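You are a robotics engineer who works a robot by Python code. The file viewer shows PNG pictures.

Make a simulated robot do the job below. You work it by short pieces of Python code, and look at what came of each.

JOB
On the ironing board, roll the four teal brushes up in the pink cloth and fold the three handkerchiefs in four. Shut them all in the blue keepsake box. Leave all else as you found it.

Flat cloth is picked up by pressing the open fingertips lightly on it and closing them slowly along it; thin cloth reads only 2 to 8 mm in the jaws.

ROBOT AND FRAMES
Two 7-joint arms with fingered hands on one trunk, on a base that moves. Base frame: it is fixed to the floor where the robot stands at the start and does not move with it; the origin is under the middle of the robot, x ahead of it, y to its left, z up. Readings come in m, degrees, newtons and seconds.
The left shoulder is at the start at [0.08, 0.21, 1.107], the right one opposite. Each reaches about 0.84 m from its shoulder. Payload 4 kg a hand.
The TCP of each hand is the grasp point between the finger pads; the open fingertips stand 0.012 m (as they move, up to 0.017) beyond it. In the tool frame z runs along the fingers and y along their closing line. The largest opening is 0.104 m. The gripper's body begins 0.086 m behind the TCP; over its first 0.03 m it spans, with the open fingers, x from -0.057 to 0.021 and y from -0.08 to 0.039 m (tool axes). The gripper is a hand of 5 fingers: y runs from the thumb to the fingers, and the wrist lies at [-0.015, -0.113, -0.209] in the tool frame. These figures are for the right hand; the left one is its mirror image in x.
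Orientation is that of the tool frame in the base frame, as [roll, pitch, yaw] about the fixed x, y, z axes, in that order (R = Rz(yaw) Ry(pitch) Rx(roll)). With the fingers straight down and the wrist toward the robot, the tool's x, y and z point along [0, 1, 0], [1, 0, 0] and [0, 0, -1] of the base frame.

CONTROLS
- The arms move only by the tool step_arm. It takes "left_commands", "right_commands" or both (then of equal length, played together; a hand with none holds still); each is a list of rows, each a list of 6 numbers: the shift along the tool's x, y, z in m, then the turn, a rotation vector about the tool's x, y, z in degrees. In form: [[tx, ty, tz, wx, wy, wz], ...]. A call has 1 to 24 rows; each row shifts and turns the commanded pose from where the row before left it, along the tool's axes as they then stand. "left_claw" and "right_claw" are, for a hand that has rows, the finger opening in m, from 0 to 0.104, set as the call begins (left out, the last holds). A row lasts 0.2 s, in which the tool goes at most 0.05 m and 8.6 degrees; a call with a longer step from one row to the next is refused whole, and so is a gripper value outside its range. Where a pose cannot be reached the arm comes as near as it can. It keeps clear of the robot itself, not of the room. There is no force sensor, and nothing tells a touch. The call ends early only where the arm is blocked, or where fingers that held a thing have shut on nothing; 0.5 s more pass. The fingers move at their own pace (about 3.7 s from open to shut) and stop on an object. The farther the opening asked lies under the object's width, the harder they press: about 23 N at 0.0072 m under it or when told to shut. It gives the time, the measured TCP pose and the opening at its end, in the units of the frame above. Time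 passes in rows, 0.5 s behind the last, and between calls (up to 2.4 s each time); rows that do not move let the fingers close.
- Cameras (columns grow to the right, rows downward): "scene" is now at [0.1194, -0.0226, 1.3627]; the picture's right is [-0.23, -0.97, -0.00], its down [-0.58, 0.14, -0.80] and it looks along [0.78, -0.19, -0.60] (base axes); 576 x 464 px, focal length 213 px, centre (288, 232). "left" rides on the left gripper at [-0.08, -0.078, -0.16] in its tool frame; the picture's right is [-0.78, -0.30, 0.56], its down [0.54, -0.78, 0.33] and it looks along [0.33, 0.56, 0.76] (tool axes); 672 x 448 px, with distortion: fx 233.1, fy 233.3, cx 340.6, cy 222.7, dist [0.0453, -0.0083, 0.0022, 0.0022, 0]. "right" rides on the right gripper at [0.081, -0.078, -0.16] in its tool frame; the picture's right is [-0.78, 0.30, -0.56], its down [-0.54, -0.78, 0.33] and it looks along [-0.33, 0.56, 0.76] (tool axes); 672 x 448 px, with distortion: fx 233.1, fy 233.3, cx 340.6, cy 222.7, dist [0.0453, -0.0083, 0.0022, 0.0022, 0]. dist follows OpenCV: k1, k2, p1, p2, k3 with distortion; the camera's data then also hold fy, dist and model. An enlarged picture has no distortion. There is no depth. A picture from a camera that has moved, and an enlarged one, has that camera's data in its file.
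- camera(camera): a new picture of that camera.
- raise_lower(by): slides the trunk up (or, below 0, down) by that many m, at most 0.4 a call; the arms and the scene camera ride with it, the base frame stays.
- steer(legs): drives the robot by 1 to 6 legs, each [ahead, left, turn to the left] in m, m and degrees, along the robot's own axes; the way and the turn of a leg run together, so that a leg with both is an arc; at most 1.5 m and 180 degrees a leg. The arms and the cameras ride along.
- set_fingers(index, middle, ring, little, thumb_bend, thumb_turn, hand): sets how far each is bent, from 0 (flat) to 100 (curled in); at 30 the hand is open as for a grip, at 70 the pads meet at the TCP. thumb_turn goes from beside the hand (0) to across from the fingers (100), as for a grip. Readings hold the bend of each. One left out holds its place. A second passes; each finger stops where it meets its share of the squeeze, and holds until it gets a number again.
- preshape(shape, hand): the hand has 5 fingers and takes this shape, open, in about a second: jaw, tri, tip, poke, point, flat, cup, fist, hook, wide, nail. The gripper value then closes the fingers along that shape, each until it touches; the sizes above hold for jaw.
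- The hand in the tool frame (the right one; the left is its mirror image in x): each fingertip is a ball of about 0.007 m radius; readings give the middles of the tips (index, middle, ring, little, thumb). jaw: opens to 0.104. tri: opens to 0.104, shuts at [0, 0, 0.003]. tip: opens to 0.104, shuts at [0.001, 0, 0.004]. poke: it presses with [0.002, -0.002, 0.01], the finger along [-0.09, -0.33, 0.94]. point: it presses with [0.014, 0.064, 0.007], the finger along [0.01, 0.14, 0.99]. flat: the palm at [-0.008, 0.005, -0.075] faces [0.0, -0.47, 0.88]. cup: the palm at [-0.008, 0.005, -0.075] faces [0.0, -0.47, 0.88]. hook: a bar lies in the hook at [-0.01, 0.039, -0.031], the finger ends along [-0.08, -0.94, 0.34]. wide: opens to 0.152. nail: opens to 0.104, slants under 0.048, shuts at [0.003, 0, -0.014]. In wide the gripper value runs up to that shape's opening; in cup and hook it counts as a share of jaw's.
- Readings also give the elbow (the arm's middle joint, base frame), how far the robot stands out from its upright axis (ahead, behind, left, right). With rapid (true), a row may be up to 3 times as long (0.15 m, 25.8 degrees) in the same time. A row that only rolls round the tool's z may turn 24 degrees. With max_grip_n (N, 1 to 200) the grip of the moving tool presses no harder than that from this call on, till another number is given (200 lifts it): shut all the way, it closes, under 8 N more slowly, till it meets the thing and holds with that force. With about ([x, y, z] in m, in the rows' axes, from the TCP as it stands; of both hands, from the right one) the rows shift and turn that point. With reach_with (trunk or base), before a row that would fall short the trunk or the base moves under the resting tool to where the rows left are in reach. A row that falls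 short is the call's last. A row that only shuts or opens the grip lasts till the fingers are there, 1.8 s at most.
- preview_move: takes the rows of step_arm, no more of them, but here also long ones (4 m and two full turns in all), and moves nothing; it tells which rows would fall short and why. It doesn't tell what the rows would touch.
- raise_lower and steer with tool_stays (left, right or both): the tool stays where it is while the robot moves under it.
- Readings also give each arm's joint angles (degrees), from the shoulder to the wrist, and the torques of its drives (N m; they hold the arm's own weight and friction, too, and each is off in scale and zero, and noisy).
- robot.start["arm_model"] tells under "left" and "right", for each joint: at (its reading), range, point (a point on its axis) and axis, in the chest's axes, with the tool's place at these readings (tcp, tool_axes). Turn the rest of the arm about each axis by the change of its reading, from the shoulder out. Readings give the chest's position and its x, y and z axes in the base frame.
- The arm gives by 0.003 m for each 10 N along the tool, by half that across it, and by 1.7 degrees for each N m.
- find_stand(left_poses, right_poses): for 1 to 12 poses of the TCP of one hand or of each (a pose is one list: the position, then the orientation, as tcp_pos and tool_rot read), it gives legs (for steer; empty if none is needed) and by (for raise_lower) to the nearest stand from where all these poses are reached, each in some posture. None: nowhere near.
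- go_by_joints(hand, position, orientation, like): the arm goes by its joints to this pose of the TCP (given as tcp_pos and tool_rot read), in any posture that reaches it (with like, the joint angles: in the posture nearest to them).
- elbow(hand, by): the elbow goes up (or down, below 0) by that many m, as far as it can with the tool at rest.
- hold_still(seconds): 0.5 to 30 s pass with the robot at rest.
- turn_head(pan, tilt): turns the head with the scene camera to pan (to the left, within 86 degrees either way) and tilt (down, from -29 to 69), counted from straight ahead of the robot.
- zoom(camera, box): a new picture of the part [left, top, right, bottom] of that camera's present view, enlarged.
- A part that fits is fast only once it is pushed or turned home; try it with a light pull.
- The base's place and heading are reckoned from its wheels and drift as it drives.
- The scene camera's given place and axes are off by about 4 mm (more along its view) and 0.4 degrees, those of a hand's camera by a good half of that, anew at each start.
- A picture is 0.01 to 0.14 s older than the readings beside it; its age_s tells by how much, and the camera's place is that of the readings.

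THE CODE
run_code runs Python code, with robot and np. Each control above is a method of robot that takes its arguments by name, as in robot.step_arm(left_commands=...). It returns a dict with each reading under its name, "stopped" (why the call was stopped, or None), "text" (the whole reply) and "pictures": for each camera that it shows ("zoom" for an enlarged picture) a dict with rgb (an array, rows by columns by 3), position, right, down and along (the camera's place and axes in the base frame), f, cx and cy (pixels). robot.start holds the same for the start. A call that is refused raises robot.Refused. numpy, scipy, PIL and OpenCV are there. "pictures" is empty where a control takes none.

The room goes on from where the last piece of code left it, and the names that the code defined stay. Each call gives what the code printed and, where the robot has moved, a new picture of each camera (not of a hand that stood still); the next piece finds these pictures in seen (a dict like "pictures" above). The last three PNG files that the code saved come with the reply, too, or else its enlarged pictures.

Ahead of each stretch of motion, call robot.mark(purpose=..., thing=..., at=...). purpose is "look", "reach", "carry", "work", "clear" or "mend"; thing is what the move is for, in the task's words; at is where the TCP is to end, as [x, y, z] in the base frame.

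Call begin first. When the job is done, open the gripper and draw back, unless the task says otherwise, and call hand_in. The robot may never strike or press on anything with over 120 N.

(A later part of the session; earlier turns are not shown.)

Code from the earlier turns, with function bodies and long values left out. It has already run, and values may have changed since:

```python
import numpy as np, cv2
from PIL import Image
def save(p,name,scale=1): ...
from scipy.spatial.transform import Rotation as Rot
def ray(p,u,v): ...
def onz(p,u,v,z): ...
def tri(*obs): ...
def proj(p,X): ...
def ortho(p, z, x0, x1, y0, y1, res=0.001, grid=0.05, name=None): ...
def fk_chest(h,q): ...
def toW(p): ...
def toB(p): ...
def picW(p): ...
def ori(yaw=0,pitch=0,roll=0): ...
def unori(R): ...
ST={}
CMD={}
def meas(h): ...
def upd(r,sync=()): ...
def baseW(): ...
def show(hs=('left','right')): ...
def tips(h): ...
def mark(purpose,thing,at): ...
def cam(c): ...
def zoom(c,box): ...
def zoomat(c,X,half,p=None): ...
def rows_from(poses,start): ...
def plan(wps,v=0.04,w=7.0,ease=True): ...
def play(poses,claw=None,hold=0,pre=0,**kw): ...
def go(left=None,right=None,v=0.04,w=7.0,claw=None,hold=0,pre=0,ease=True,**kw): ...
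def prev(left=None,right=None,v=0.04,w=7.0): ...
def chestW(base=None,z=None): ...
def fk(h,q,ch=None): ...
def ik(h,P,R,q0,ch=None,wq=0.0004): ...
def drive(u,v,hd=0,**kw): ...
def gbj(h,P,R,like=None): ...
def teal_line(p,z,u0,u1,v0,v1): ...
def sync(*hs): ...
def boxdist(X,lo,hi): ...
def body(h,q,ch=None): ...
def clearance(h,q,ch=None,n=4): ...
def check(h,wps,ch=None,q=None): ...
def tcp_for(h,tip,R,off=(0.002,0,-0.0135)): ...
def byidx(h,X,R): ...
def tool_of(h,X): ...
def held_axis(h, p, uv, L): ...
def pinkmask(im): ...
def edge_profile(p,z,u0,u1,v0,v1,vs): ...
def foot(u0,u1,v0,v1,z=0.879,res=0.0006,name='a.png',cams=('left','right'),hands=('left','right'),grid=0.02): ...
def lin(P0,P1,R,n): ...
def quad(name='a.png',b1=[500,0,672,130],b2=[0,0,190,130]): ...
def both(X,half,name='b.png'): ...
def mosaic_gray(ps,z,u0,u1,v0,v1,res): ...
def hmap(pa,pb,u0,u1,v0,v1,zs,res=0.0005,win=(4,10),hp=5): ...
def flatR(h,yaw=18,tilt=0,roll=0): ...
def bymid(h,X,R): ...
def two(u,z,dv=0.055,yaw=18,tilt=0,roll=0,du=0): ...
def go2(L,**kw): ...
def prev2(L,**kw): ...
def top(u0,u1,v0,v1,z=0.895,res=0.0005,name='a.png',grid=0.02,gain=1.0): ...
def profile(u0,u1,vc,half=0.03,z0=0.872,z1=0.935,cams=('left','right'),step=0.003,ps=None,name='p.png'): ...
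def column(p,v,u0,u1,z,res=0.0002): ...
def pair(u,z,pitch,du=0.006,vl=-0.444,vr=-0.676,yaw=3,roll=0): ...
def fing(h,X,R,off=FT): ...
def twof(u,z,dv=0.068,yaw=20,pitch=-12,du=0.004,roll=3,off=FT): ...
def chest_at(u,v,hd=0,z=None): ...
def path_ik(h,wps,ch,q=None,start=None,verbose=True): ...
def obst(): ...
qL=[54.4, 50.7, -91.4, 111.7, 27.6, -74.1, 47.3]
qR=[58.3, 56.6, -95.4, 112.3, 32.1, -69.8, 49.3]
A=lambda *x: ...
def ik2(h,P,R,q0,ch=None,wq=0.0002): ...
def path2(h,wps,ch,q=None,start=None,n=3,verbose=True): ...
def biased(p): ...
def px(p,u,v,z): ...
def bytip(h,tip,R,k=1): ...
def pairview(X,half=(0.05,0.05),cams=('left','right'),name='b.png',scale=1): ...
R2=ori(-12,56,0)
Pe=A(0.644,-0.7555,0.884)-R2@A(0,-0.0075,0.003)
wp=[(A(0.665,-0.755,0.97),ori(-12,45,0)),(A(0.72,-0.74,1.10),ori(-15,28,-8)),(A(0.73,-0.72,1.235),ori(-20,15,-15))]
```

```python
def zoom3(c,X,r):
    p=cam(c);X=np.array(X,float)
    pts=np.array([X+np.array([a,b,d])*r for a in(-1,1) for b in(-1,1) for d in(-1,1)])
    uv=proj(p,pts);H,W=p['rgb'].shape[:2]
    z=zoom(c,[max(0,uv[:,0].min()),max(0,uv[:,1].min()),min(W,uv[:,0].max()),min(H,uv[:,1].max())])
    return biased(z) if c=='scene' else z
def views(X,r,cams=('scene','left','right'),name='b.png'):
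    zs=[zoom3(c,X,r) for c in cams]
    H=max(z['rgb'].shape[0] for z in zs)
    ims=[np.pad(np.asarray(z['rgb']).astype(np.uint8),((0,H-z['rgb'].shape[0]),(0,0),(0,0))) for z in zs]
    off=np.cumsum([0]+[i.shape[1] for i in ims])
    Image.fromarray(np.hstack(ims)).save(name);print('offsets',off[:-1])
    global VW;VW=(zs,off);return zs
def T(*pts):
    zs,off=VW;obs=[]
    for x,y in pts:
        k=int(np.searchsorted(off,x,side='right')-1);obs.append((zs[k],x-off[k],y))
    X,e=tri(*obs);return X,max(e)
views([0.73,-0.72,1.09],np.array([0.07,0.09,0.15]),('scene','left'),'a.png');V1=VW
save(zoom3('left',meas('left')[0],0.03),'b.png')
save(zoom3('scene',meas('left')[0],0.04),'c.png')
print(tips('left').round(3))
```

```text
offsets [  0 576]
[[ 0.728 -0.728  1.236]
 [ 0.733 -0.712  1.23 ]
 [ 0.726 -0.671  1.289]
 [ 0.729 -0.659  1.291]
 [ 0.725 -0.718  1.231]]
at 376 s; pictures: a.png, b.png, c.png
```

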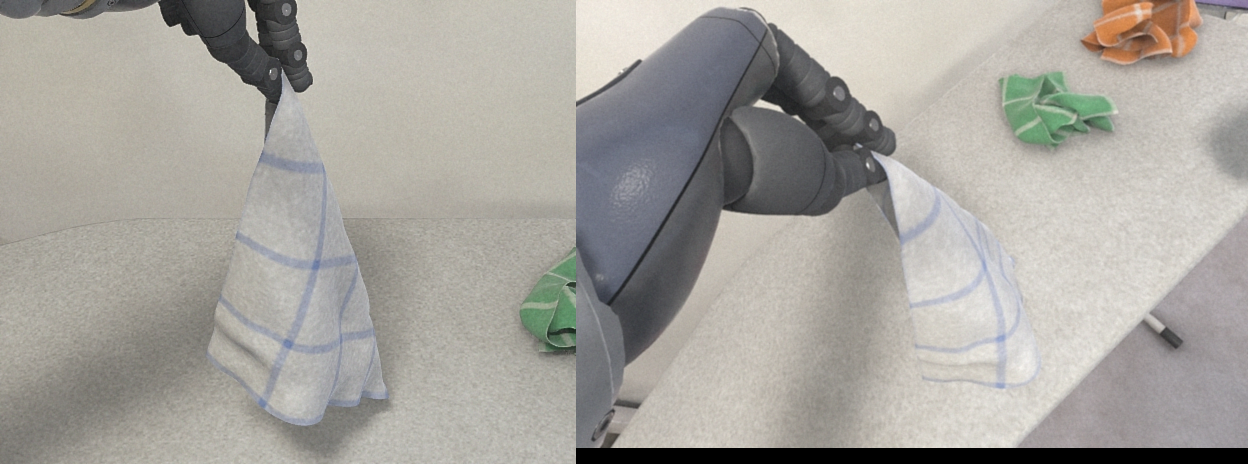

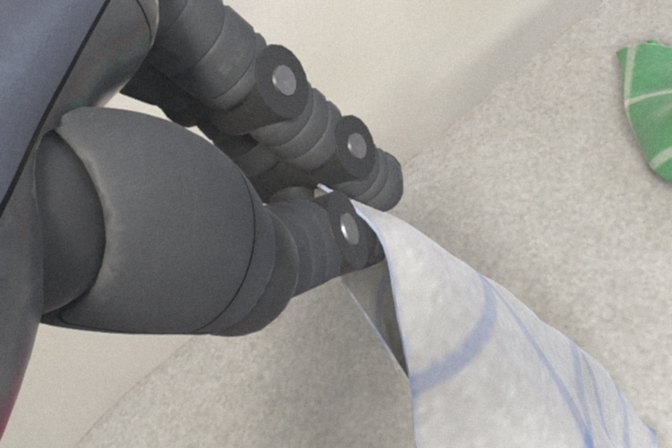

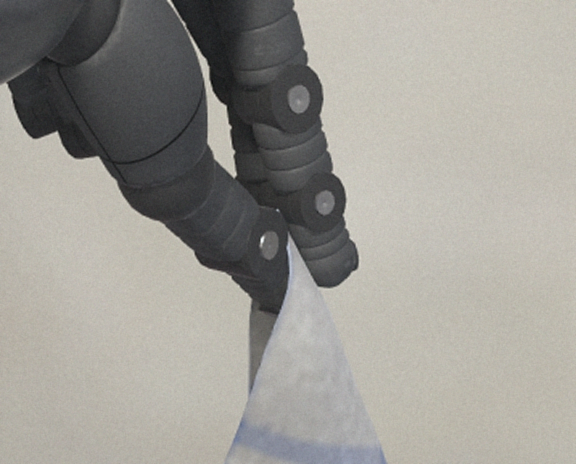

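```python
VW=V1
for nm,a,b in[('B',(208,355),(922,379)),('AB3',(217,299),(915,347)),('AB2',(237,234),(910,305)),('AB1',(261,155),(901,238)),('BC1',(263,403),(1003,387)),('x31',(288,345),(1002,340)),('x21',(316,265),(985,266)),('C',(387,398),(1016,262))]:
    print(nm,T(a,b))
views([0.70,-0.68,1.02],np.array([0.05,0.05,0.05]),('scene','left'),'a.png')
```

```text
B (array([ 0.7021, -0.6511,  1.0281]), 0.0009)
AB3 (array([ 0.7024, -0.6661,  1.0854]), 0.0023)
AB2 (array([ 0.7006, -0.6854,  1.1447]), 0.0015)
AB1 (array([ 0.7032, -0.7054,  1.2025]), 0.0018)
BC1 (array([ 0.6657, -0.6944,  1.0193]), 0.0025)
x31 (array([ 0.6745, -0.7144,  1.0709]), 0.0021)
x21 (array([ 0.6956, -0.7342,  1.1239]), 0.002)
C (array([ 0.751 , -0.7832,  0.918 ]), 0.0014)
offsets [  0 576]
at 377 s; pictures: a.png
```

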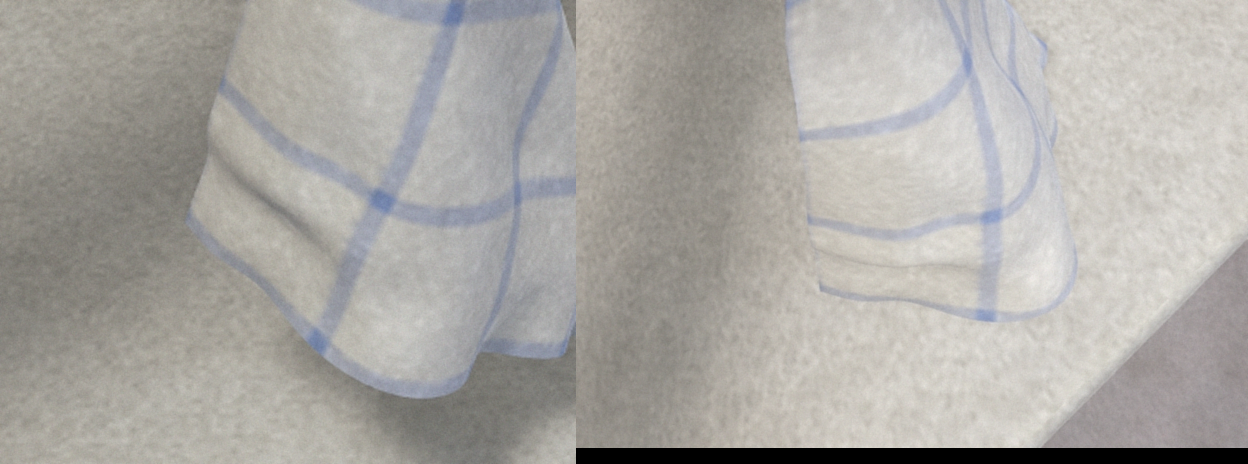

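```python
for yw,pt,rl in((25,5,-10),(30,0,-15),(40,5,-20)):
    path2('left',[(A(0.73,-0.74,1.235),ori(yw,pt,rl))],None,start=CMD['left'])
def hs(h,phi,el=0,spin=0):
    # handshake: fingers at heading phi, elevation el, index side up; spin about the fingers
    R=ori(phi-90,0,90+el) if h=='right' else ori(phi+90,0,-90-el)
    return R@Rot.from_euler('z',spin,degrees=True).as_matrix()
for phi in(30,45,60,80):
    print(phi);path2('right',[(A(0.68,-0.70,1.04),hs('right',phi))],None,start=CMD['right'],n=6)
```

```text
left [ 0.73  -0.74   1.235] e 0.0 margin 18 q [ 12. 104. -77.  80.  59. -97.  90.] el [ 0.51 -0.47  1.36] [(0.339, 'hand', 'wall')]
   left [ 0.73  -0.74   1.235] e 0.0 margin 19 q [ 14. 104. -76.  80.  63. -96.  96.] el [ 0.51 -0.46  1.35] [(0.34, 'hand', 'wall')]
   left [ 0.73  -0.74   1.235] e 0.0 margin 16 q [ 12. 106. -80.  83.  58. -99. 111.] el [ 0.51 -0.47  1.36] [(0.35, 'hand', 'wall')]
30
   right [ 0.68 -0.7   1.04] e 0.0085 margin 1 q [  94.  -14. -138.   85.  -93.  -51.  171.] el [ 0.23 -0.91  0.99] [(0.113, 'hand', 'board')]
45
   right [ 0.68 -0.7   1.04] e 0.0017 margin 1 q [  76.   -9. -112.   90.  -90.  -28.  171.] el [ 0.21 -0.94  0.99] [(0.107, 'hand', 'board')]
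60
   right [ 0.68 -0.7   1.04] e 0.0 margin 37 q [ 70.  -8. -93.  93.  -9.  -3.  91.] el [ 0.2  -0.94  0.99] [(0.105, 'hand', 'board')]
80
   right [ 0.68 -0.7   1.04] e 0.0 margin 47 q [  48.   37. -100.   88.   74.   10.   53.] el [ 0.34 -1.12  1.05] [(0.105, 'hand', 'board')]
at 377 s; pictures: none, as the robot has not moved
```

```python
wp=[(A(0.73,-0.76,1.235),ori(25,5,-10))]
mark('work','white handkerchief',wp[-1][0])
go(left=wp,w=6);show(['left'])
views([0.72,-0.75,1.09],np.array([0.07,0.09,0.15]),('scene','left'),'a.png');V1=VW
```

```text
left [ 0.729  -0.7582  1.2358] [24.9  5.4 -9.9] err mm [-1.   1.8  0.8] w 0.0 q [10.4, 108.7, -82.3, 79.2, 63.9, -94.1, 93.4]
t 379.0 base [ 0.1502 -0.7621  0.4   ] chest z 1.2856
offsets [  0 576]
at 379 s; pictures: scene, left, a.png
```

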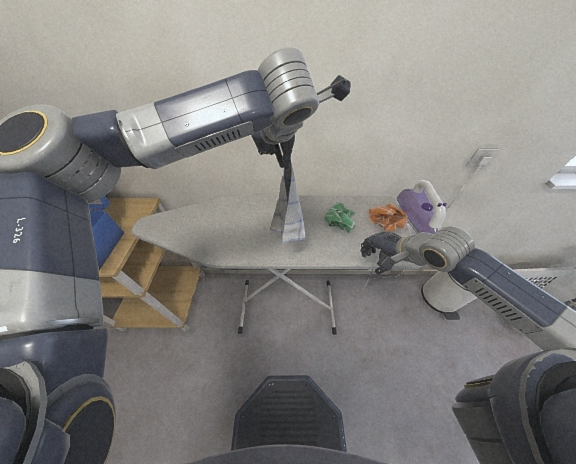

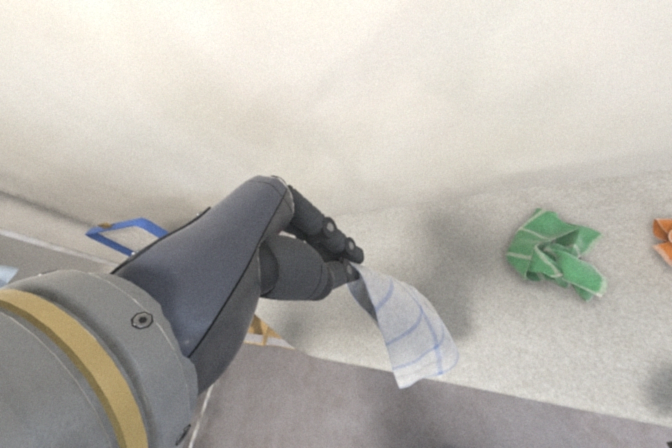

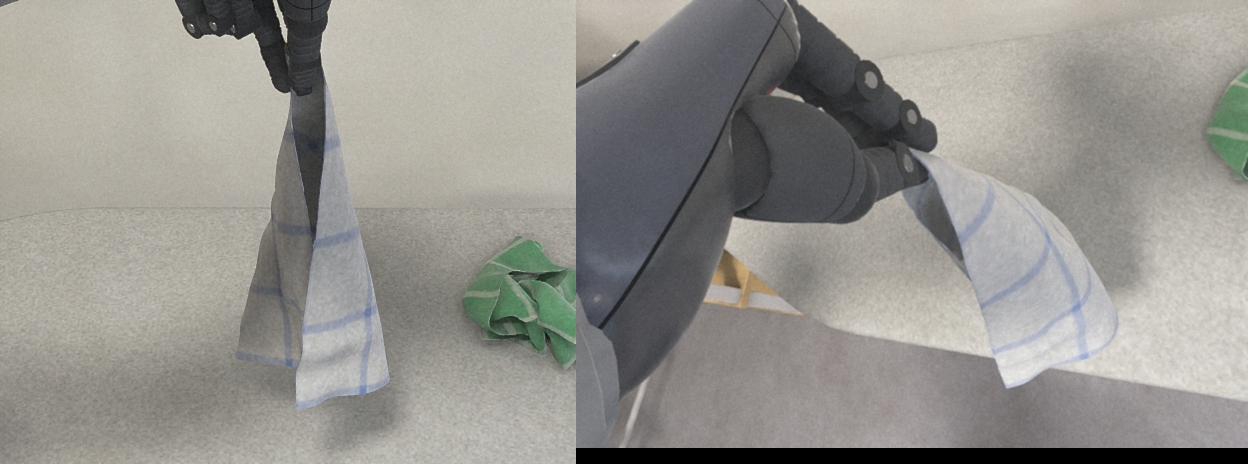

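```python
VW=V1
for nm,a,b in[('B',(297,409),(1007,387)),('AB3',(305,331),(993,353)),('AB2',(313,245),(981,305)),('BC1',(366,392),(1085,355)),('x31',(369,311),(1078,308))]:
    print(nm,T(a,b))
zs=VW[0][0]
print('D side at z 1.02',onz(zs,290,364,1.02),onz(zs,238,356,1.0))
for cz in(1.286,1.38):
  ch=chest_at(0.15,-0.762,0,cz);print('chest',cz)
  for v_ in(-0.76,-0.88):
    path2('left',[(A(0.73,v_,1.235),ori(35,5,-15))],ch,start=CMD['left'])
    for phi,el in((-25,0),(-45,0),(-45,-20),(-65,-20)):
        print(phi,el,end='');path2('right',[(A(0.64,v_-0.01,1.04),hs('right',phi,el,180))],ch,start=CMD['right'],n=6)
```

```text
B (array([ 0.6427, -0.754 ,  1.0293]), 0.0017)
AB3 (array([ 0.6618, -0.7599,  1.0878]), 0.0014)
AB2 (array([ 0.6833, -0.7665,  1.1423]), 0.0003)
BC1 (array([ 0.6682, -0.8029,  1.0155]), 0.0016)
x31 (array([ 0.6922, -0.8051,  1.0735]), 0.0005)
D side at z 1.02 [ 0.6897 -0.7498  1.02  ] [ 0.7141 -0.7095  1.    ]
chest 1.286
   left [ 0.73  -0.76   1.235] e 0.0 margin 16 q [  8. 106. -81.  79.  59. -99. 104.] el [ 0.52 -0.49  1.37] [(0.345, 'hand', 'wall')]
-25 0   right [ 0.64 -0.77  1.04] e 0.0 margin 30 q [  22.   50. -117.  103.  -47.  -83.   11.] el [ 0.44 -1.08  1.1 ] [(0.15, 'hand', 'board')]
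-45 0   right [ 0.64 -0.77  1.04] e 0.0 margin 30 q [  1.  25. -77.  90. -66. -85.  -5.] el [ 0.35 -0.99  1.01] [(0.147, 'hand', 'board')]
-45 -20   right [ 0.64 -0.77  1.04] e 0.0 margin 13 q [  -9.   88. -124.   99.   21. -102.   53.] el [ 0.53 -0.94  1.29] [(0.163, 'hand', 'board')]
-65 -20   right [ 0.64 -0.77  1.04] e 0.0 margin 9 q [ -23.   93. -130.   82.   47. -106.   61.] el [ 0.51 -0.87  1.32] [(0.162, 'hand', 'board')]
   left [ 0.73  -0.88   1.235] e 0.0 margin 16 q [-16. 106. -86.  56.  56. -99. 104.] el [ 0.52 -0.61  1.37] [(0.345, 'hand', 'wall')]
-25 0   right [ 0.64 -0.89  1.04] e 0.0001 margin 15 q [  68.   46. -132.  114.  -64.  -57.   11.] el [ 0.3  -1.19  1.09] [(0.15, 'hand', 'board')]
-45 0   right [ 0.64 -0.89  1.04] e 0.0 margin 29 q [  46.   36. -118.  106.  -59.  -84.    2.] el [ 0.35 -1.12  1.05] [(0.147, 'hand', 'board')]
-45 -20   right [ 0.64 -0.89  1.04] e 0.0 margin 30 q [  43.   41. -107.  116.  -34.  -85.    1.] el [ 0.37 -1.12  1.06] [(0.162, 'hand', 'board')]
-65 -20   right [ 0.64 -0.89  1.04] e 0.0001 margin 8 q [  -2.   94. -131.  102.   35. -107.   66.] el [ 0.53 -0.98  1.32] [(0.162, 'hand', 'board')]
chest 1.38
   left [ 0.73  -0.76   1.235] e 0.0 margin 24 q [  9.  99. -91.  84.  55. -91. 114.] el [ 0.52 -0.48  1.43] [(0.345, 'hand', 'wall')]
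-25 0   right [ 0.64 -0.77  1.04] e 0.0 margin 30 q [  33.   30. -117.   86.  -70.  -68.   18.] el [ 0.35 -1.07  1.12] [(0.15, 'hand', 'board')]
-45 0   right [ 0.64 -0.77  1.04] e 0.0 margin 30 q [  0.  24. -84.  73. -66. -85.  13.] el [ 0.35 -0.99  1.11] [(0.147, 'hand', 'board')]
-45 -20   right [ 0.64 -0.77  1.04] e 0.0 margin 30 q [  8.  30. -89.  86. -44. -85.  13.] el [ 0.38 -1.01  1.12] [(0.162, 'hand', 'board')]
-65 -20   right [ 0.64 -0.77  1.04] e 0.0 margin 29 q [-48.  23. -12.  69. -69. -86.   9.] el [ 0.3 -0.9  1.1] [(0.162, 'hand', 'board')]
   left [ 0.73  -0.88   1.235] e 0.0 margin 24 q [-14.  99. -96.  62.  57. -91. 114.] el [ 0.53 -0.6   1.43] [(0.345, 'hand', 'wall')]
-25 0   right [ 0.64 -0.89  1.04] e 0.0001 margin 8 q [  68.   40. -139.   96.  -79.  -58.   28.] el [ 0.3  -1.17  1.16] [(0.15, 'hand', 'board')]
-45 0   right [ 0.64 -0.89  1.04] e 0.0 margin 23 q [  50.   29. -124.   89.  -69.  -78.   17.] el [ 0.32 -1.1   1.12] [(0.148, 'hand', 'board')]
-45 -20   right [ 0.64 -0.89  1.04] e 0.0 margin 28 q [  54.   31. -119.  102.  -48.  -73.   12.] el [ 0.31 -1.11  1.13] [(0.163, 'hand', 'board')]
-65 -20   right [ 0.64 -0.89  1.04] e 0.0 margin 30 q [ 21.  17. -79.  90. -57. -85.   8.] el [ 0.3  -1.02  1.09] [(0.162, 'hand', 'board')]
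at 379 s; pictures: none, as the robot has not moved
```

```python
unit=lambda x:np.array(x,float)/np.linalg.norm(x)
def slerp(Ra,Rb,t): return Ra@Rot.from_rotvec(Rot.from_matrix(Ra.T@Rb).as_rotvec()*t).as_matrix()
Bc=A(0.6427,-0.754,1.0293);eBC=unit(A(0.6682,-0.8029,1.0155)-Bc);eBA=unit(A(0.6618,-0.7599,1.0878)-Bc)
Rg=hs('right',-45,-10,180)@Rot.from_euler('z',0,degrees=True).as_matrix()
nrm=np.cross(eBC,eBA);print('n',nrm.round(2),'y',Rg[:,1].round(2),'x',Rg[:,0].round(2),'z',Rg[:,2].round(2))
Rg=hs('right',-45,-10,180)@Rot.from_euler('z',-10,degrees=True).as_matrix();print(Rg[:,1].round(2),Rg[:,1]@-nrm)
Rg2=hs('right',-45,-10,180)@Rot.from_euler('z',10,degrees=True).as_matrix();print(Rg2[:,1].round(2),Rg2[:,1]@-nrm)
if Rg2[:,1]@-nrm>Rg[:,1]@-nrm: Rg=Rg2
Pg=Bc+0.014*eBC+0.014*eBA-0.004*Rg[:,2]
pre=Pg-0.05*unit(Rg[:,2]+eBC)
R1=CMD['right'][1]
wpR=[(A(0.575,-0.90,1.02),slerp(R1,Rg,0.5)),(A(0.59,-0.77,1.045),slerp(R1,Rg,0.88)),(pre,Rg)]
print(Pg,pre)
path2('right',wpR+[(Pg,Rg)],None,start=CMD['right'])
prev(right=wpR+[(Pg,Rg)])
```

```text
n [-0.84 -0.5   0.22] y [ 0.71  0.71 -0.  ] x [-0.12  0.12 -0.98] z [ 0.7  -0.7  -0.17]
[ 0.68  0.72 -0.17] 0.9616630819800639
[0.72 0.68 0.17] 0.8998114026757301
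[ 0.6505 -0.7646  1.0398] [ 0.6216 -0.7252  1.0504]
   right [ 0.575 -0.9    1.02 ] e 0.0 margin 19 q [  29.   92. -119.  128.   24.  -88.   65.] el [ 0.49 -1.13  1.31] [(0.171, 'hand', 'board')]
   right [ 0.59  -0.77   1.045] e 0.0 margin 10 q [ -18.   96. -129.  104.   38. -105.   59.] el [ 0.52 -0.89  1.33] [(0.172, 'hand', 'board')]
   right [ 0.622 -0.725  1.05 ] e 0.0 margin 10 q [ -22.   91. -127.   91.   31. -105.   43.] el [ 0.52 -0.87  1.3 ] [(0.162, 'hand', 'board')]
   right [ 0.651 -0.765  1.04 ] e 0.0 margin 12 q [ -10.   85. -123.   94.   17. -103.   37.] el [ 0.53 -0.93  1.27] [(0.149, 'hand', 'board')]
16 rows; every row is in reach
right fingertips at the last pose, as now bent (base frame): [[0.596, -0.807, 1.028], [0.6, -0.807, 1.044], [0.602, -0.805, 1.062], [0.599, -0.794, 1.077], [0.552, -0.846, 1.044]]
at 382 s; pictures: scene
```

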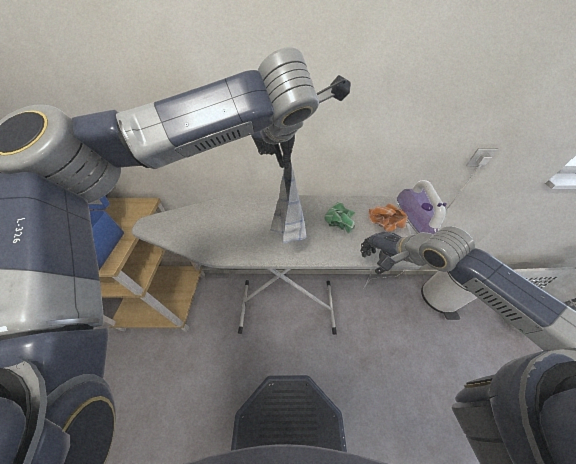

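```python
mark('reach','white handkerchief',Pg)
upd(robot.preshape(shape='tip',hand='right'))
go(right=wpR,claw={'right':0.042});show();print(np.round(ST['right_fingertips'],4),ST['right_elbow'])
views(Bc,0.055,('scene','left','right'),'a.png')
```

```text
left [ 0.7288 -0.7567  1.2359] [ 24.8   5.1 -10.4] err mm [-1.2  3.3  0.9] w 0.0 q [10.6, 108.6, -82.1, 79.6, 64.0, -93.9, 93.6]
right [ 0.6221 -0.7247  1.0497] [ 46.5 -10.2 -80. ] err mm [ 0.5  0.6 -0.7] w 0.0412 q [-14.7, 76.9, -112.4, 91.3, 10.6, -110.9, 27.6]
t 386.5 base [ 0.1502 -0.7621  0.4   ] chest z 1.2862
[[-0.0001  0.0276  0.0043]
 [-0.0092 -0.004  -0.0468]
 [-0.0253 -0.0072 -0.0548]
 [-0.037  -0.0079 -0.0618]
 [-0.0005 -0.029   0.003 ]] [0.431, -0.96, 1.226]
offsets [   0  576 1248]
at 387 s; pictures: scene, right, a.png
```

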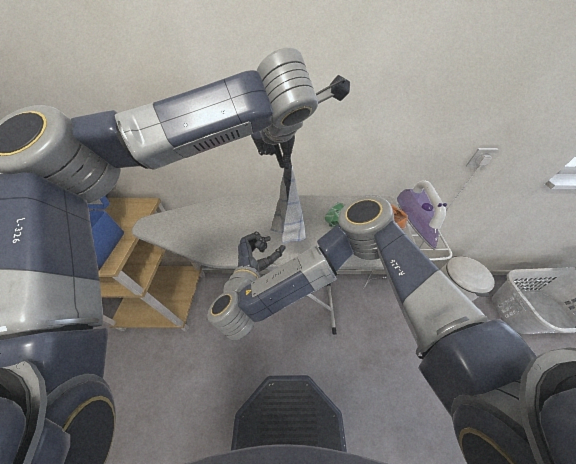

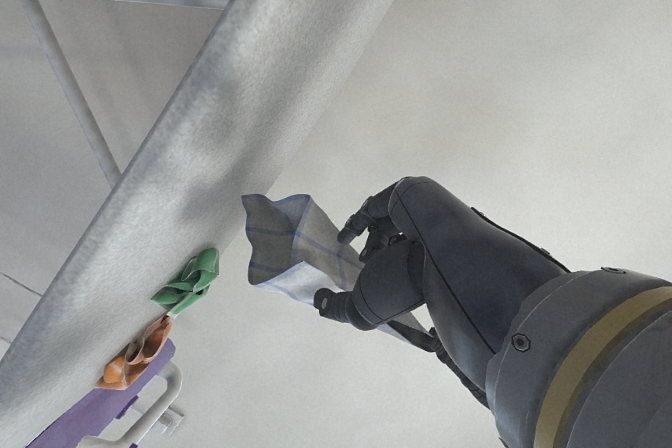

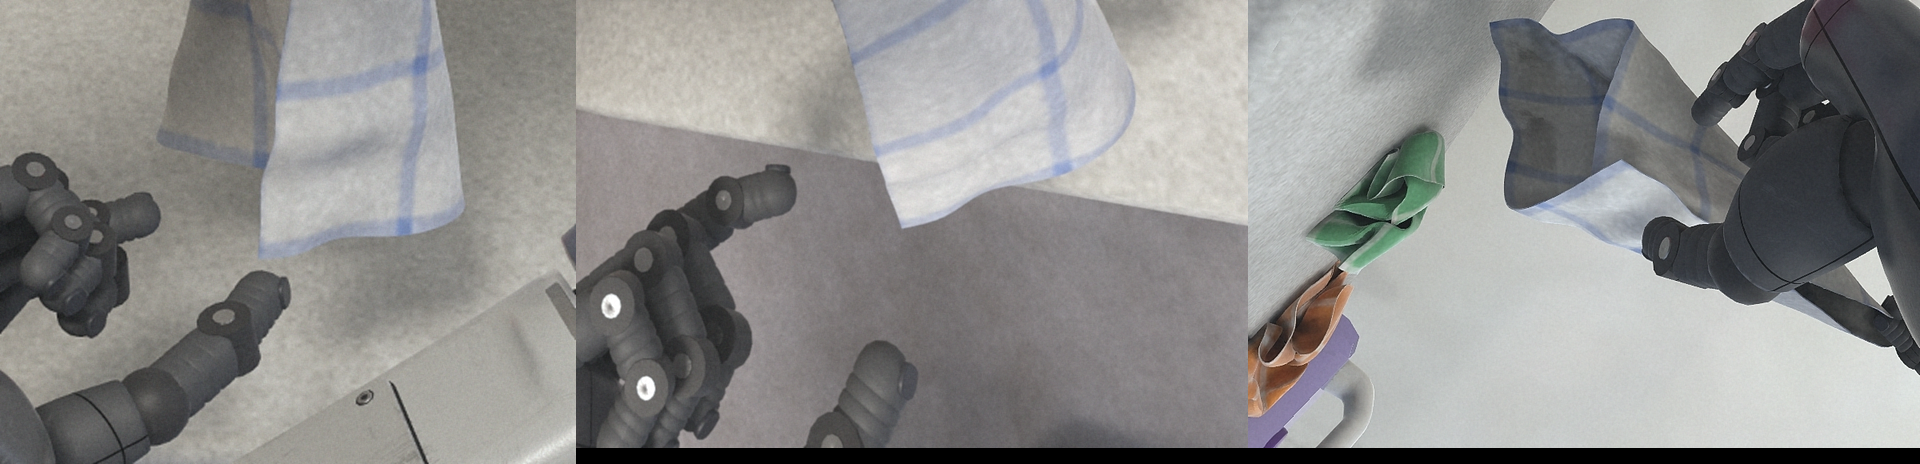

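```python
Bc,e=T((260,259),(902,228),(1622,160));print(Bc,e,T((902,228),(1622,160)))
Pg=Bc+0.015*eBC+0.014*eBA-0.004*Rg[:,2];print(Pg)
go(right=[(Pg,Rg)],v=0.015)
play({'right':[CMD['right']]*8},claw={'right':0.0},max_grip_n=15)
show();print(np.round(ST['right_fingertips'],4))
views(Pg,0.045,('scene','left','right'),'a.png')
```

```text
[ 0.6417 -0.7456  1.0273] 0.0019 (array([ 0.6414, -0.7454,  1.0271]), 0.0018)
[ 0.65   -0.7571  1.0376]
left [ 0.7287 -0.757   1.236 ] [ 24.8   5.1 -10.4] err mm [-1.3  3.   1. ] w 0.0 q [10.6, 108.6, -82.0, 79.6, 64.0, -93.9, 93.6]
right [ 0.6493 -0.7565  1.0371] [ 46.4 -10.2 -80. ] err mm [-0.6  0.5 -0.5] w 0.0 q [-7.7, 76.9, -115.7, 92.8, 8.0, -106.0, 28.5]
t 391.3 base [ 0.1502 -0.7621  0.4   ] chest z 1.2862
[[ 0.0005  0.0051  0.0034]
 [-0.0087 -0.0027 -0.0596]
 [-0.0248 -0.0046 -0.0646]
 [-0.0368 -0.0055 -0.0704]
 [ 0.0006 -0.0088  0.0037]]
offsets [   0  576 1248]
at 391 s; pictures: scene, right, a.png
```

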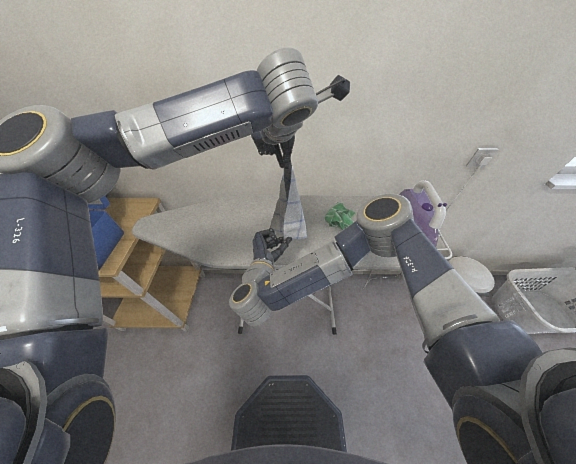

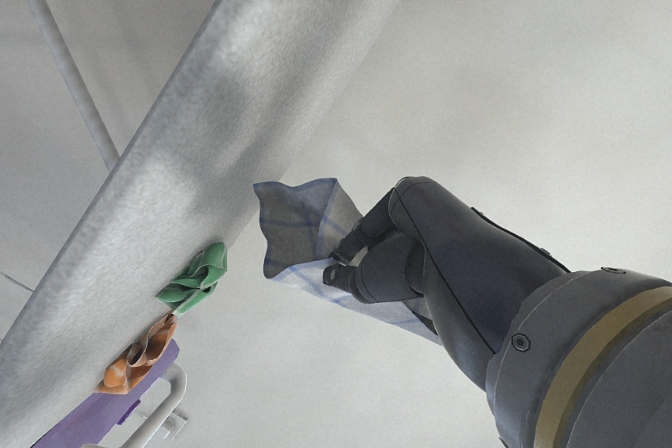

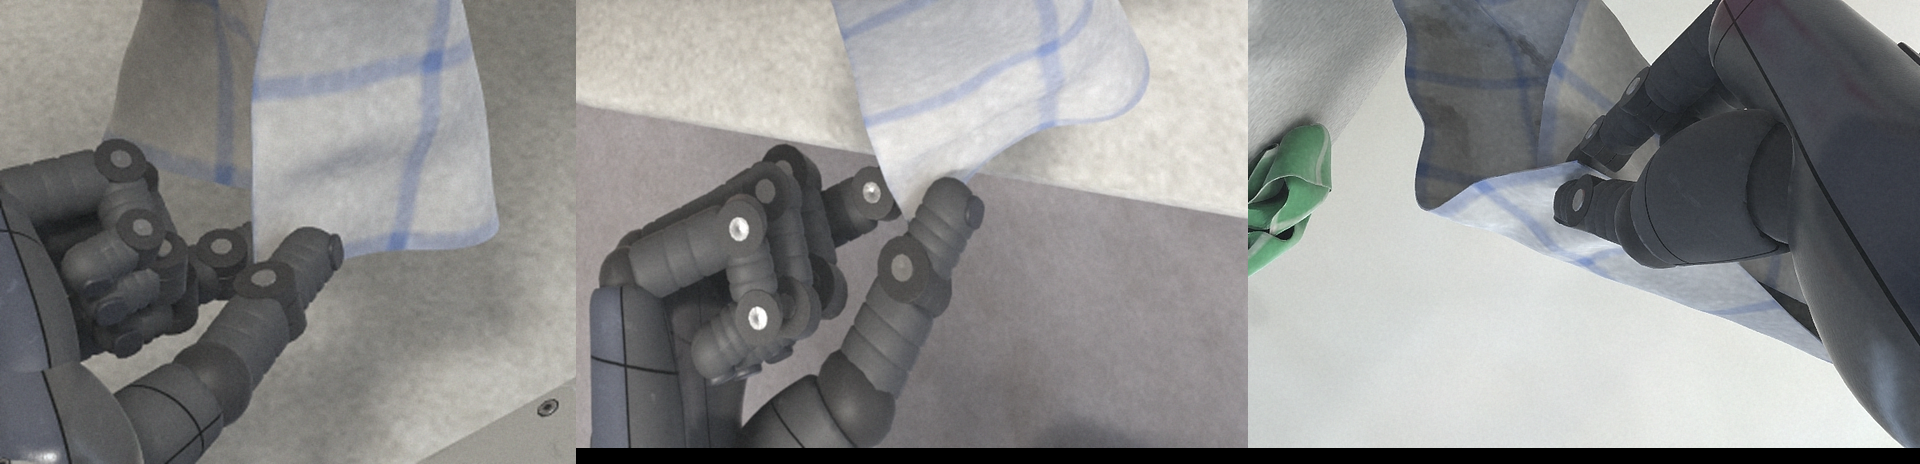

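```python
PL0,RL0=CMD['left'];PR0,RR0=CMD['right']
RL1=ori(-90,0,-12);RR1=ori(90,0,0)
PL1=A(0.703,-0.77,1.20);PR1=A(0.497,-0.77,1.20)
L=[];
for t,ang in((0.33,47),(0.66,23),(1,0)):
    PL=PL0+(PL1-PL0)*t**1.5;PR=PL-0.203*A(np.cos(np.radians(ang)),0,np.sin(np.radians(ang)))
    L.append(((PL,slerp(RL0,RL1,t)),(PR,slerp(RR0,RR1,t))))
path2('left',[a for a,b in L],None,start=CMD['left']);path2('right',[b for a,b in L],None,start=CMD['right'])
prev2(L)
ch=chest_at(0.29,-0.762,0,1.286)
path2('left',[(A(0.845,-0.79,1.11),RL1),(A(0.845,-0.56,1.0),ori(-90,15,-12)),(A(0.845,-0.71,0.90),ori(-90,-15,-8))],ch,qL,start=(A(0.76,-0.62,0.965),ori()))
path2('right',[(A(0.635,-0.79,1.11),RR1),(A(0.635,-0.56,1.0),ori(90,-15,0)),(A(0.635,-0.71,0.895),ori(90,25,0))],ch,qR,start=(A(0.76,-0.9,0.965),ori()))
```

```text
left [ 0.725 -0.762  1.228] e 0.0 margin 30 q [ 18.  94. -65.  81.  65. -82.  49.] el [ 0.51 -0.44  1.3 ] [(0.336, 'hand', 'wall')]
   left [ 0.716 -0.765  1.216] e 0.0 margin 33 q [ 17.  88. -57.  68.  85. -82.  -0.] el [ 0.51 -0.45  1.26] [(0.319, 'hand', 'wall')]
   left [ 0.703 -0.77   1.2  ] e 0.0 margin 24 q [  8.  99. -79.  39. 124. -91. -49.] el [ 0.52 -0.49  1.33] [(0.291, 'wrist', 'wall')]
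   right [ 0.586 -0.762  1.08 ] e 0.0 margin 26 q [   6.   96. -105.  117.   38.  -89.   32.] el [ 0.53 -1.02  1.33] [(0.216, 'hand', 'board')]
   right [ 0.529 -0.765  1.137] e 0.0 margin 25 q [ 25.  92. -75. 122.  70. -82.   9.] el [ 0.5  -1.11  1.29] [(0.304, 'hand', 'board')]
   right [ 0.5  -0.77  1.2 ] e 0.0 margin 30 q [ 32.  86. -58. 109. 104. -85. -10.] el [ 0.48 -1.14  1.26] [(0.329, 'upper', 'iron')]
18 rows; every row is in reach
left fingertips at the last pose, as now bent (base frame): [[0.613, -0.834, 1.199], [0.63, -0.832, 1.195], [0.662, -0.832, 1.259], [0.674, -0.833, 1.262], [0.622, -0.826, 1.197]]
right fingertips at the last pose, as now bent (base frame): [[0.422, -0.809, 1.196], [0.431, -0.816, 1.259], [0.447, -0.821, 1.265], [0.458, -0.823, 1.27], [0.421, -0.823, 1.196]]
   left [ 0.845 -0.79   1.11 ] e 0.0 margin 30 q [  7.  86. -73.  43. 112. -86. -51.] el [ 0.67 -0.5   1.26] [(0.149, 'wrist', 'wall')]
   left [ 0.845 -0.56   1.   ] e 0.0 margin 23 q [ 33.  77. -91.  33. 135. -92. -91.] el [ 0.61 -0.37  1.22] [(0.134, 'hand', 'board')]
   left [ 0.845 -0.71   0.9  ] e 0.0 margin 39 q [   9.   78. -106.   41.  118.  -66.  -63.] el [ 0.66 -0.48  1.23] [(0.041, 'hand', 'board')]
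   right [ 0.635 -0.79   1.11 ] e 0.0 margin 31 q [ 40.  74. -71. 116.  94. -79. -18.] el [ 0.58 -1.17  1.2 ] [(0.223, 'upper', 'iron')]
   right [ 0.635 -0.56   1.   ] e 0.0 margin 44 q [-15.  76. -83.  74.  75. -71.  -2.] el [ 0.66 -0.92  1.21] [(0.142, 'hand', 'board')]
   right [ 0.635 -0.71   0.895] e 0.0 margin 41 q [  55.   38. -106.   94.   93.  -43.  -68.] el [ 0.47 -1.14  1.06] [(0.023, 'hand', 'board')]
at 391 s; pictures: scene
```

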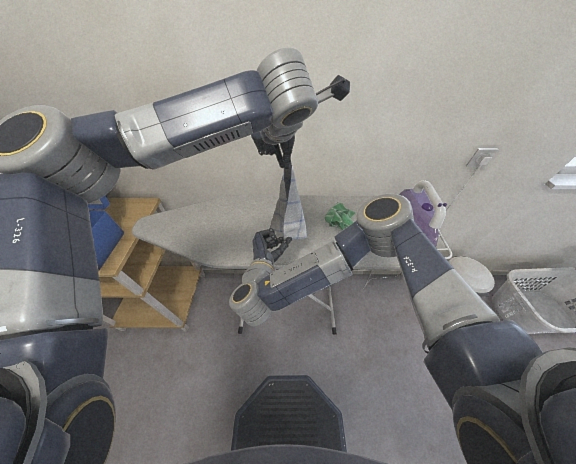

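```python
mark('work','white handkerchief',A(0.845,-0.77,1.20))
go2(L,w=7)
show()
drive(0.29,-0.762,0)
show()
views([0.74,-0.77,1.09],np.array([0.13,0.05,0.13]),('scene','left','right'),'a.png')
```

```text
left [ 0.7025 -0.7678  1.2012] [-89.9   0.2 -11.8] err mm [-0.5  2.2  1.2] w 0.0 q [7.4, 92.7, -61.1, 41.9, 106.7, -96.6, -45.8]
right [ 0.4993 -0.7689  1.1994] [90.  -0.2  0.1] err mm [-0.7  1.1 -0.6] w 0.0 q [25.3, 78.5, -50.6, 109.1, 96.8, -94.4, -7.3]
t 396.1 base [ 0.1502 -0.7621  0.4   ] chest z 1.2867
left [ 0.8396 -0.7717  1.2009] [-90.3   0.2 -11.8] err mm [0. 0. 0.] w 0.0 q [7.6, 92.6, -61.1, 42.2, 106.7, -96.6, -45.7]
right [ 0.6371 -0.7715  1.1996] [89.6 -0.2  0.1] err mm [0. 0. 0.] w 0.0 q [25.1, 78.6, -50.5, 108.9, 96.8, -94.4, -7.2]
t 398.3 base [ 0.2902 -0.7637 -0.4   ] chest z 1.2865
offsets [   0  576 1248]
at 398 s; pictures: scene, right, left, a.png
```

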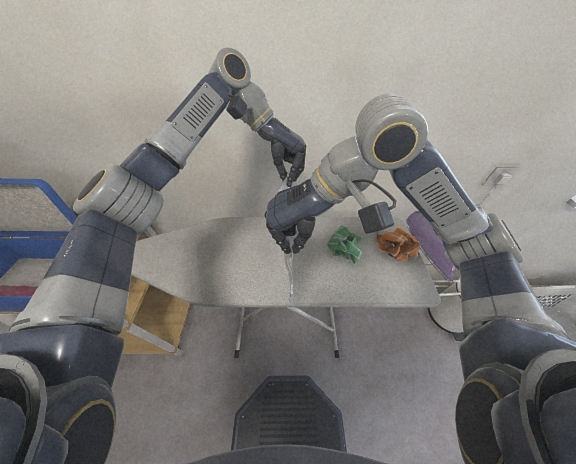

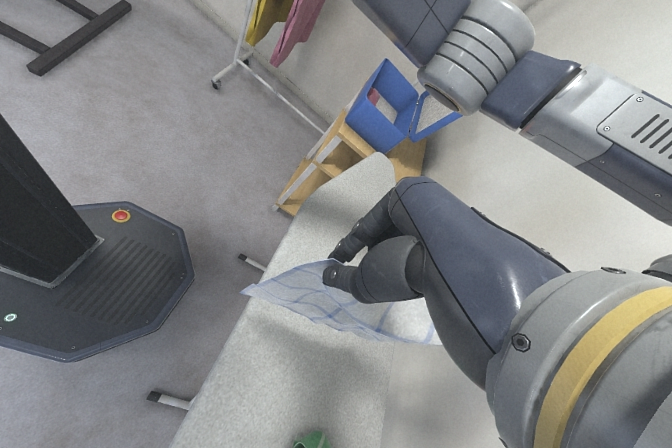

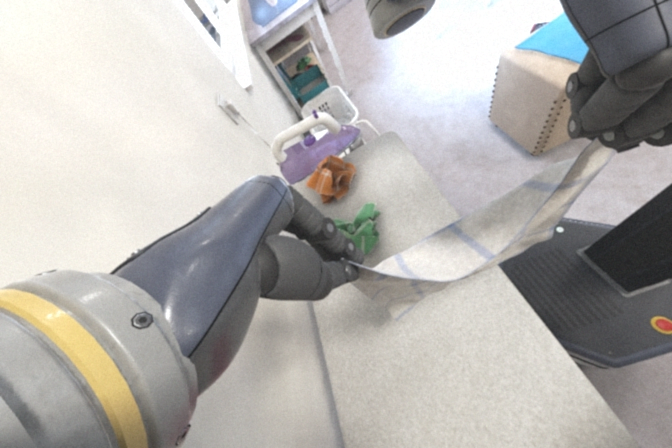

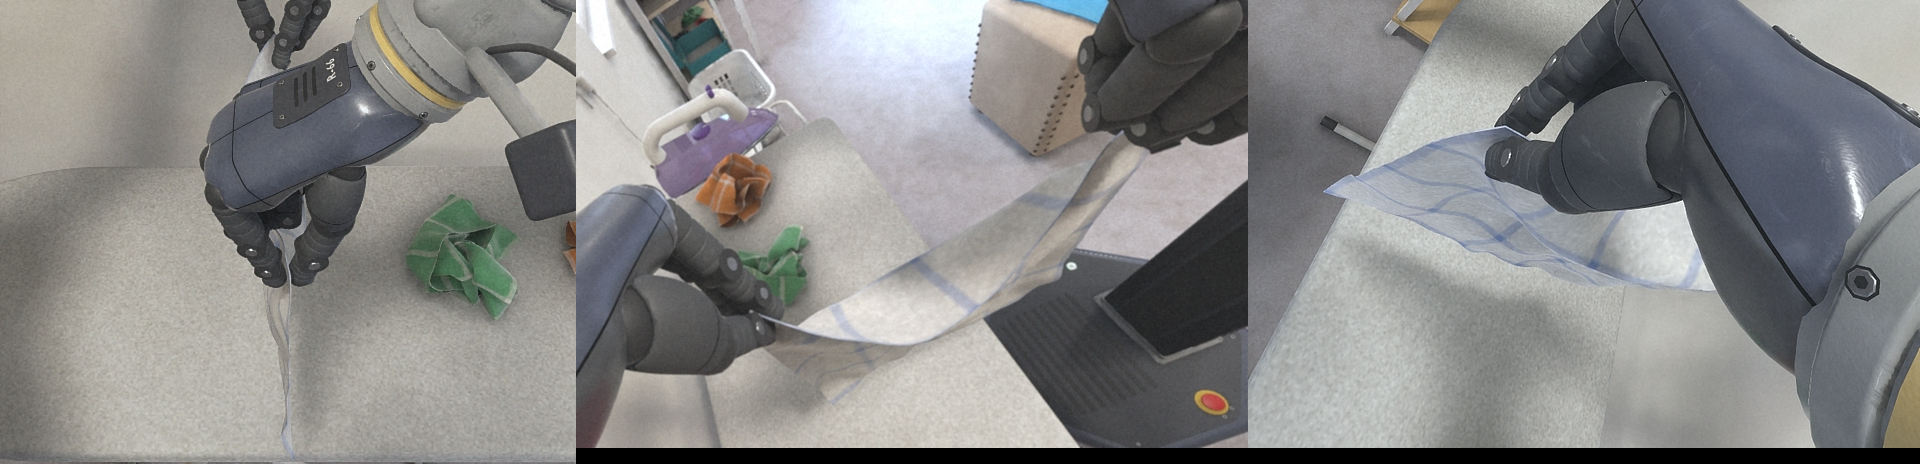

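```python
print('near bottom',T((288,457),(1324,192)))
zs=VW[0]
def onv(p,a,b,v):
    o,d=ray(p,a,b);return (o+d*(v-o[1])/d[1]).round(3)
print('far bottom',onz(zs[1],832-576,404,0.972),onv(zs[1],832-576,404,-0.765))
print(tips('left')[[0,1,4]].round(3),tips('right')[[0,4]].round(3))
print('tipA',onv(zs[1],750-576,311,-0.770),'tipB',onv(zs[2],1507-1248,126,-0.772))
for a in[(822,332),(976,305),(1058,207)]: print(onz(zs[1],a[0]-576,a[1],1.2).round(3))
save(zoom3('right',A(0.74,-0.77,1.08),np.array([0.14,0.03,0.13])),'b.png',1.5)
save(zoom3('left',A(0.79,-0.77,1.08),np.array([0.09,0.03,0.13])),'c.png',1.5)
```

```text
near bottom (array([ 0.613 , -0.7784,  0.9792]), 0.0033)
far bottom [ 0.8505 -0.7558  0.972 ] [ 0.859 -0.765  0.913]
[[ 0.829 -0.772  1.199]
 [ 0.847 -0.772  1.194]
 [ 0.839 -0.766  1.197]] [[ 0.635 -0.767  1.195]
 [ 0.637 -0.781  1.196]]
tipA [ 0.834 -0.77   1.22 ] tipB [ 0.626 -0.772  1.211]
[ 0.808 -0.752  1.2  ]
[ 0.742 -0.734  1.2  ]
[ 0.688 -0.758  1.2  ]
at 398 s; pictures: b.png, c.png
```

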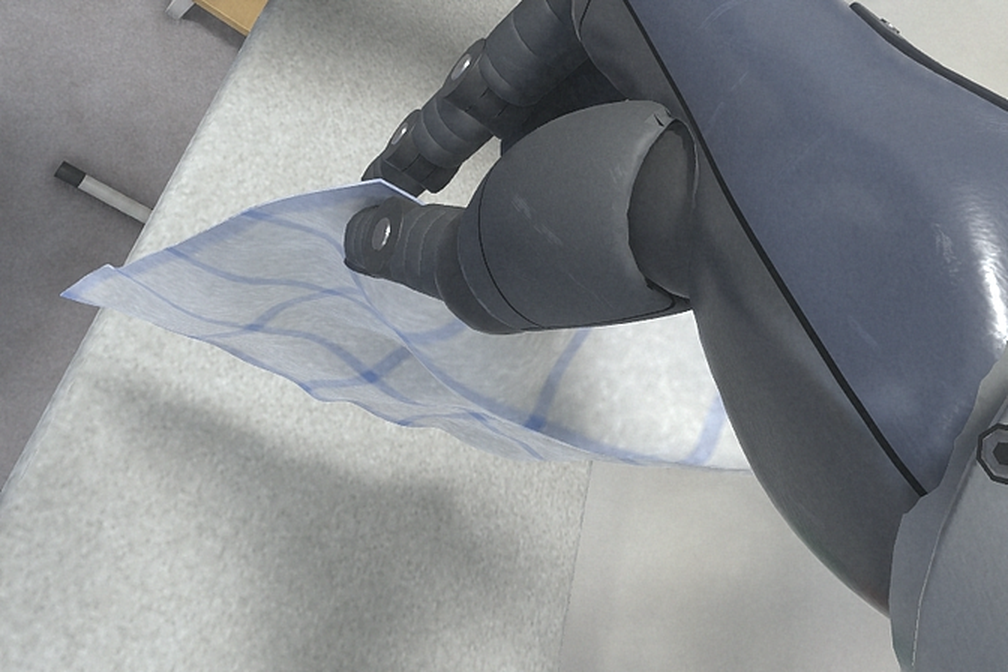

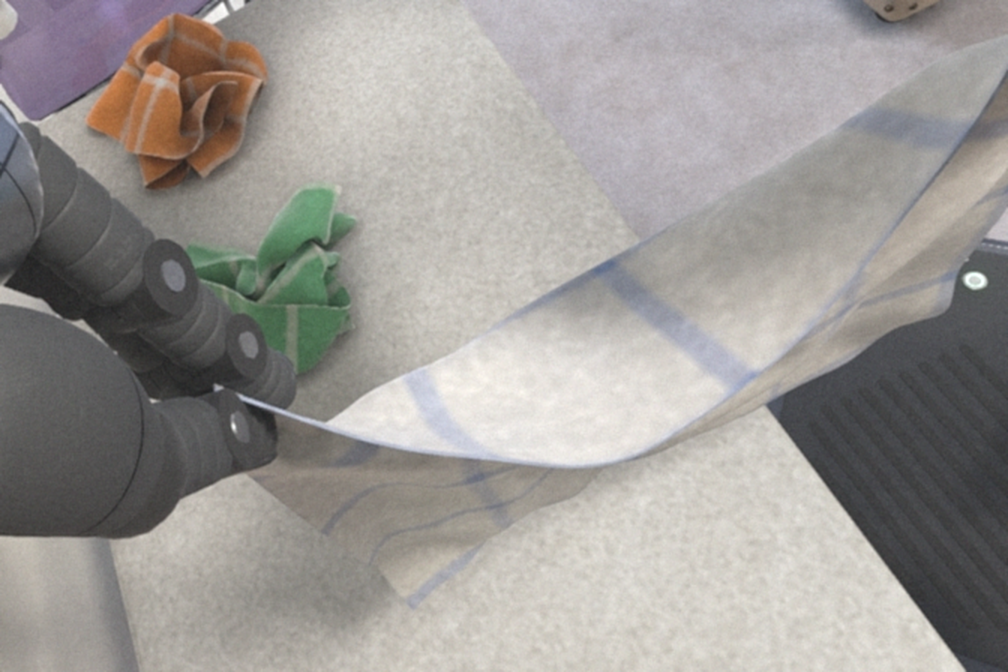

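```python
def mir(v,z,pl=0,pr=0,un=0.637,sep=0.213,rl=-20,rr=0,dv=0,dz=0):
    return (A(un+sep,v+dv,z+dz),ori(-90,pl,rl)),(A(un,v,z),ori(90,pr,rr))
L=[mir(-0.785,1.135,rl=-16),mir(-0.755,1.095,5,-5),mir(-0.66,1.03,10,-10),mir(-0.56,0.99,15,-15)]
prev2(L,v=0.025)
path2('left',[a for a,b in L],None,start=CMD['left'],n=1);
```

```text
16 rows; every row is in reach
left fingertips at the last pose, as now bent (base frame): [[0.78, -0.64, 0.99], [0.796, -0.642, 0.983], [0.839, -0.627, 1.04], [0.851, -0.627, 1.04], [0.79, -0.635, 0.985]]
right fingertips at the last pose, as now bent (base frame): [[0.577, -0.616, 0.985], [0.589, -0.607, 1.047], [0.605, -0.608, 1.055], [0.617, -0.609, 1.06], [0.578, -0.63, 0.989]]
   left [ 0.85  -0.785  1.135] e 0.0 margin 27 q [  4.  95. -90.  33. 132. -88. -56.] el [ 0.67 -0.51  1.31] [(0.13, 'wrist', 'wall')]
   left [ 0.85  -0.755  1.095] e 0.0 margin 26 q [  8.  89. -90.  30. 135. -89. -62.] el [ 0.67 -0.49  1.28] [(0.116, 'wrist', 'wall')]
   left [ 0.85 -0.66  1.03] e 0.0001 margin 22 q [ 18.  81. -90.  29. 135. -93. -77.] el [ 0.65 -0.44  1.24] [(0.116, 'wrist', 'wall')]
   left [ 0.85 -0.56  0.99] e 0.0012 margin 1 q [  17.   76.  -89.    3.  134. -107.  -97.] el [ 0.65 -0.45  1.22] [(0.118, 'wrist', 'wall')]
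at 398 s; pictures: scene
```

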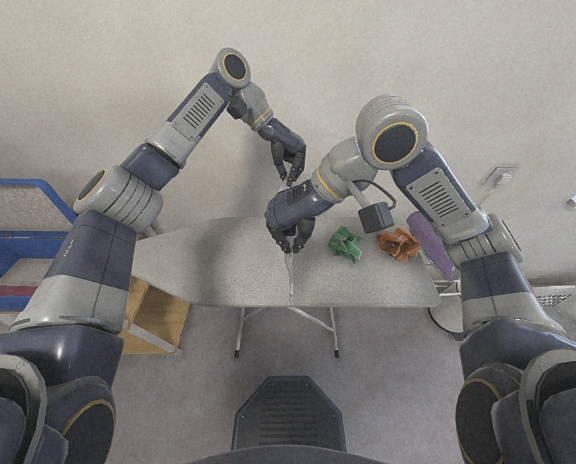

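```python
L=[mir(-0.785,1.135,rl=-16),mir(-0.755,1.095,3,-5,rl=-18),mir(-0.665,1.03,5,-8,rl=-18),mir(-0.575,0.99,6,-10,rl=-17)]
mark('work','white handkerchief',L[-1][0][0])
go2(L,v=0.022);show()
foot(0.58,0.92,-0.85,-0.52,name='a.png',hands=(),cams=('left','right'))
top(0.58,0.92,-0.88,-0.48,z=0.88,name='b.png')
```

```text
left [ 0.8499 -0.5747  0.9901] [-90.1   5.9 -17. ] err mm [-0.1  0.3  0.1] w 0.0 q [23.6, 72.4, -63.1, 27.1, 101.9, -100.1, -82.4]
right [ 0.6365 -0.5737  0.9894] [ 90.  -10.1   0. ] err mm [-0.5  1.3 -0.6] w 0.0 q [-10.2, 65.2, -74.4, 80.5, 64.8, -73.0, -5.3]
t 403.0 base [ 0.29   -0.7637 -0.4   ] chest z 1.2867
at 403 s; pictures: scene, right, left, a.png, b.png
```

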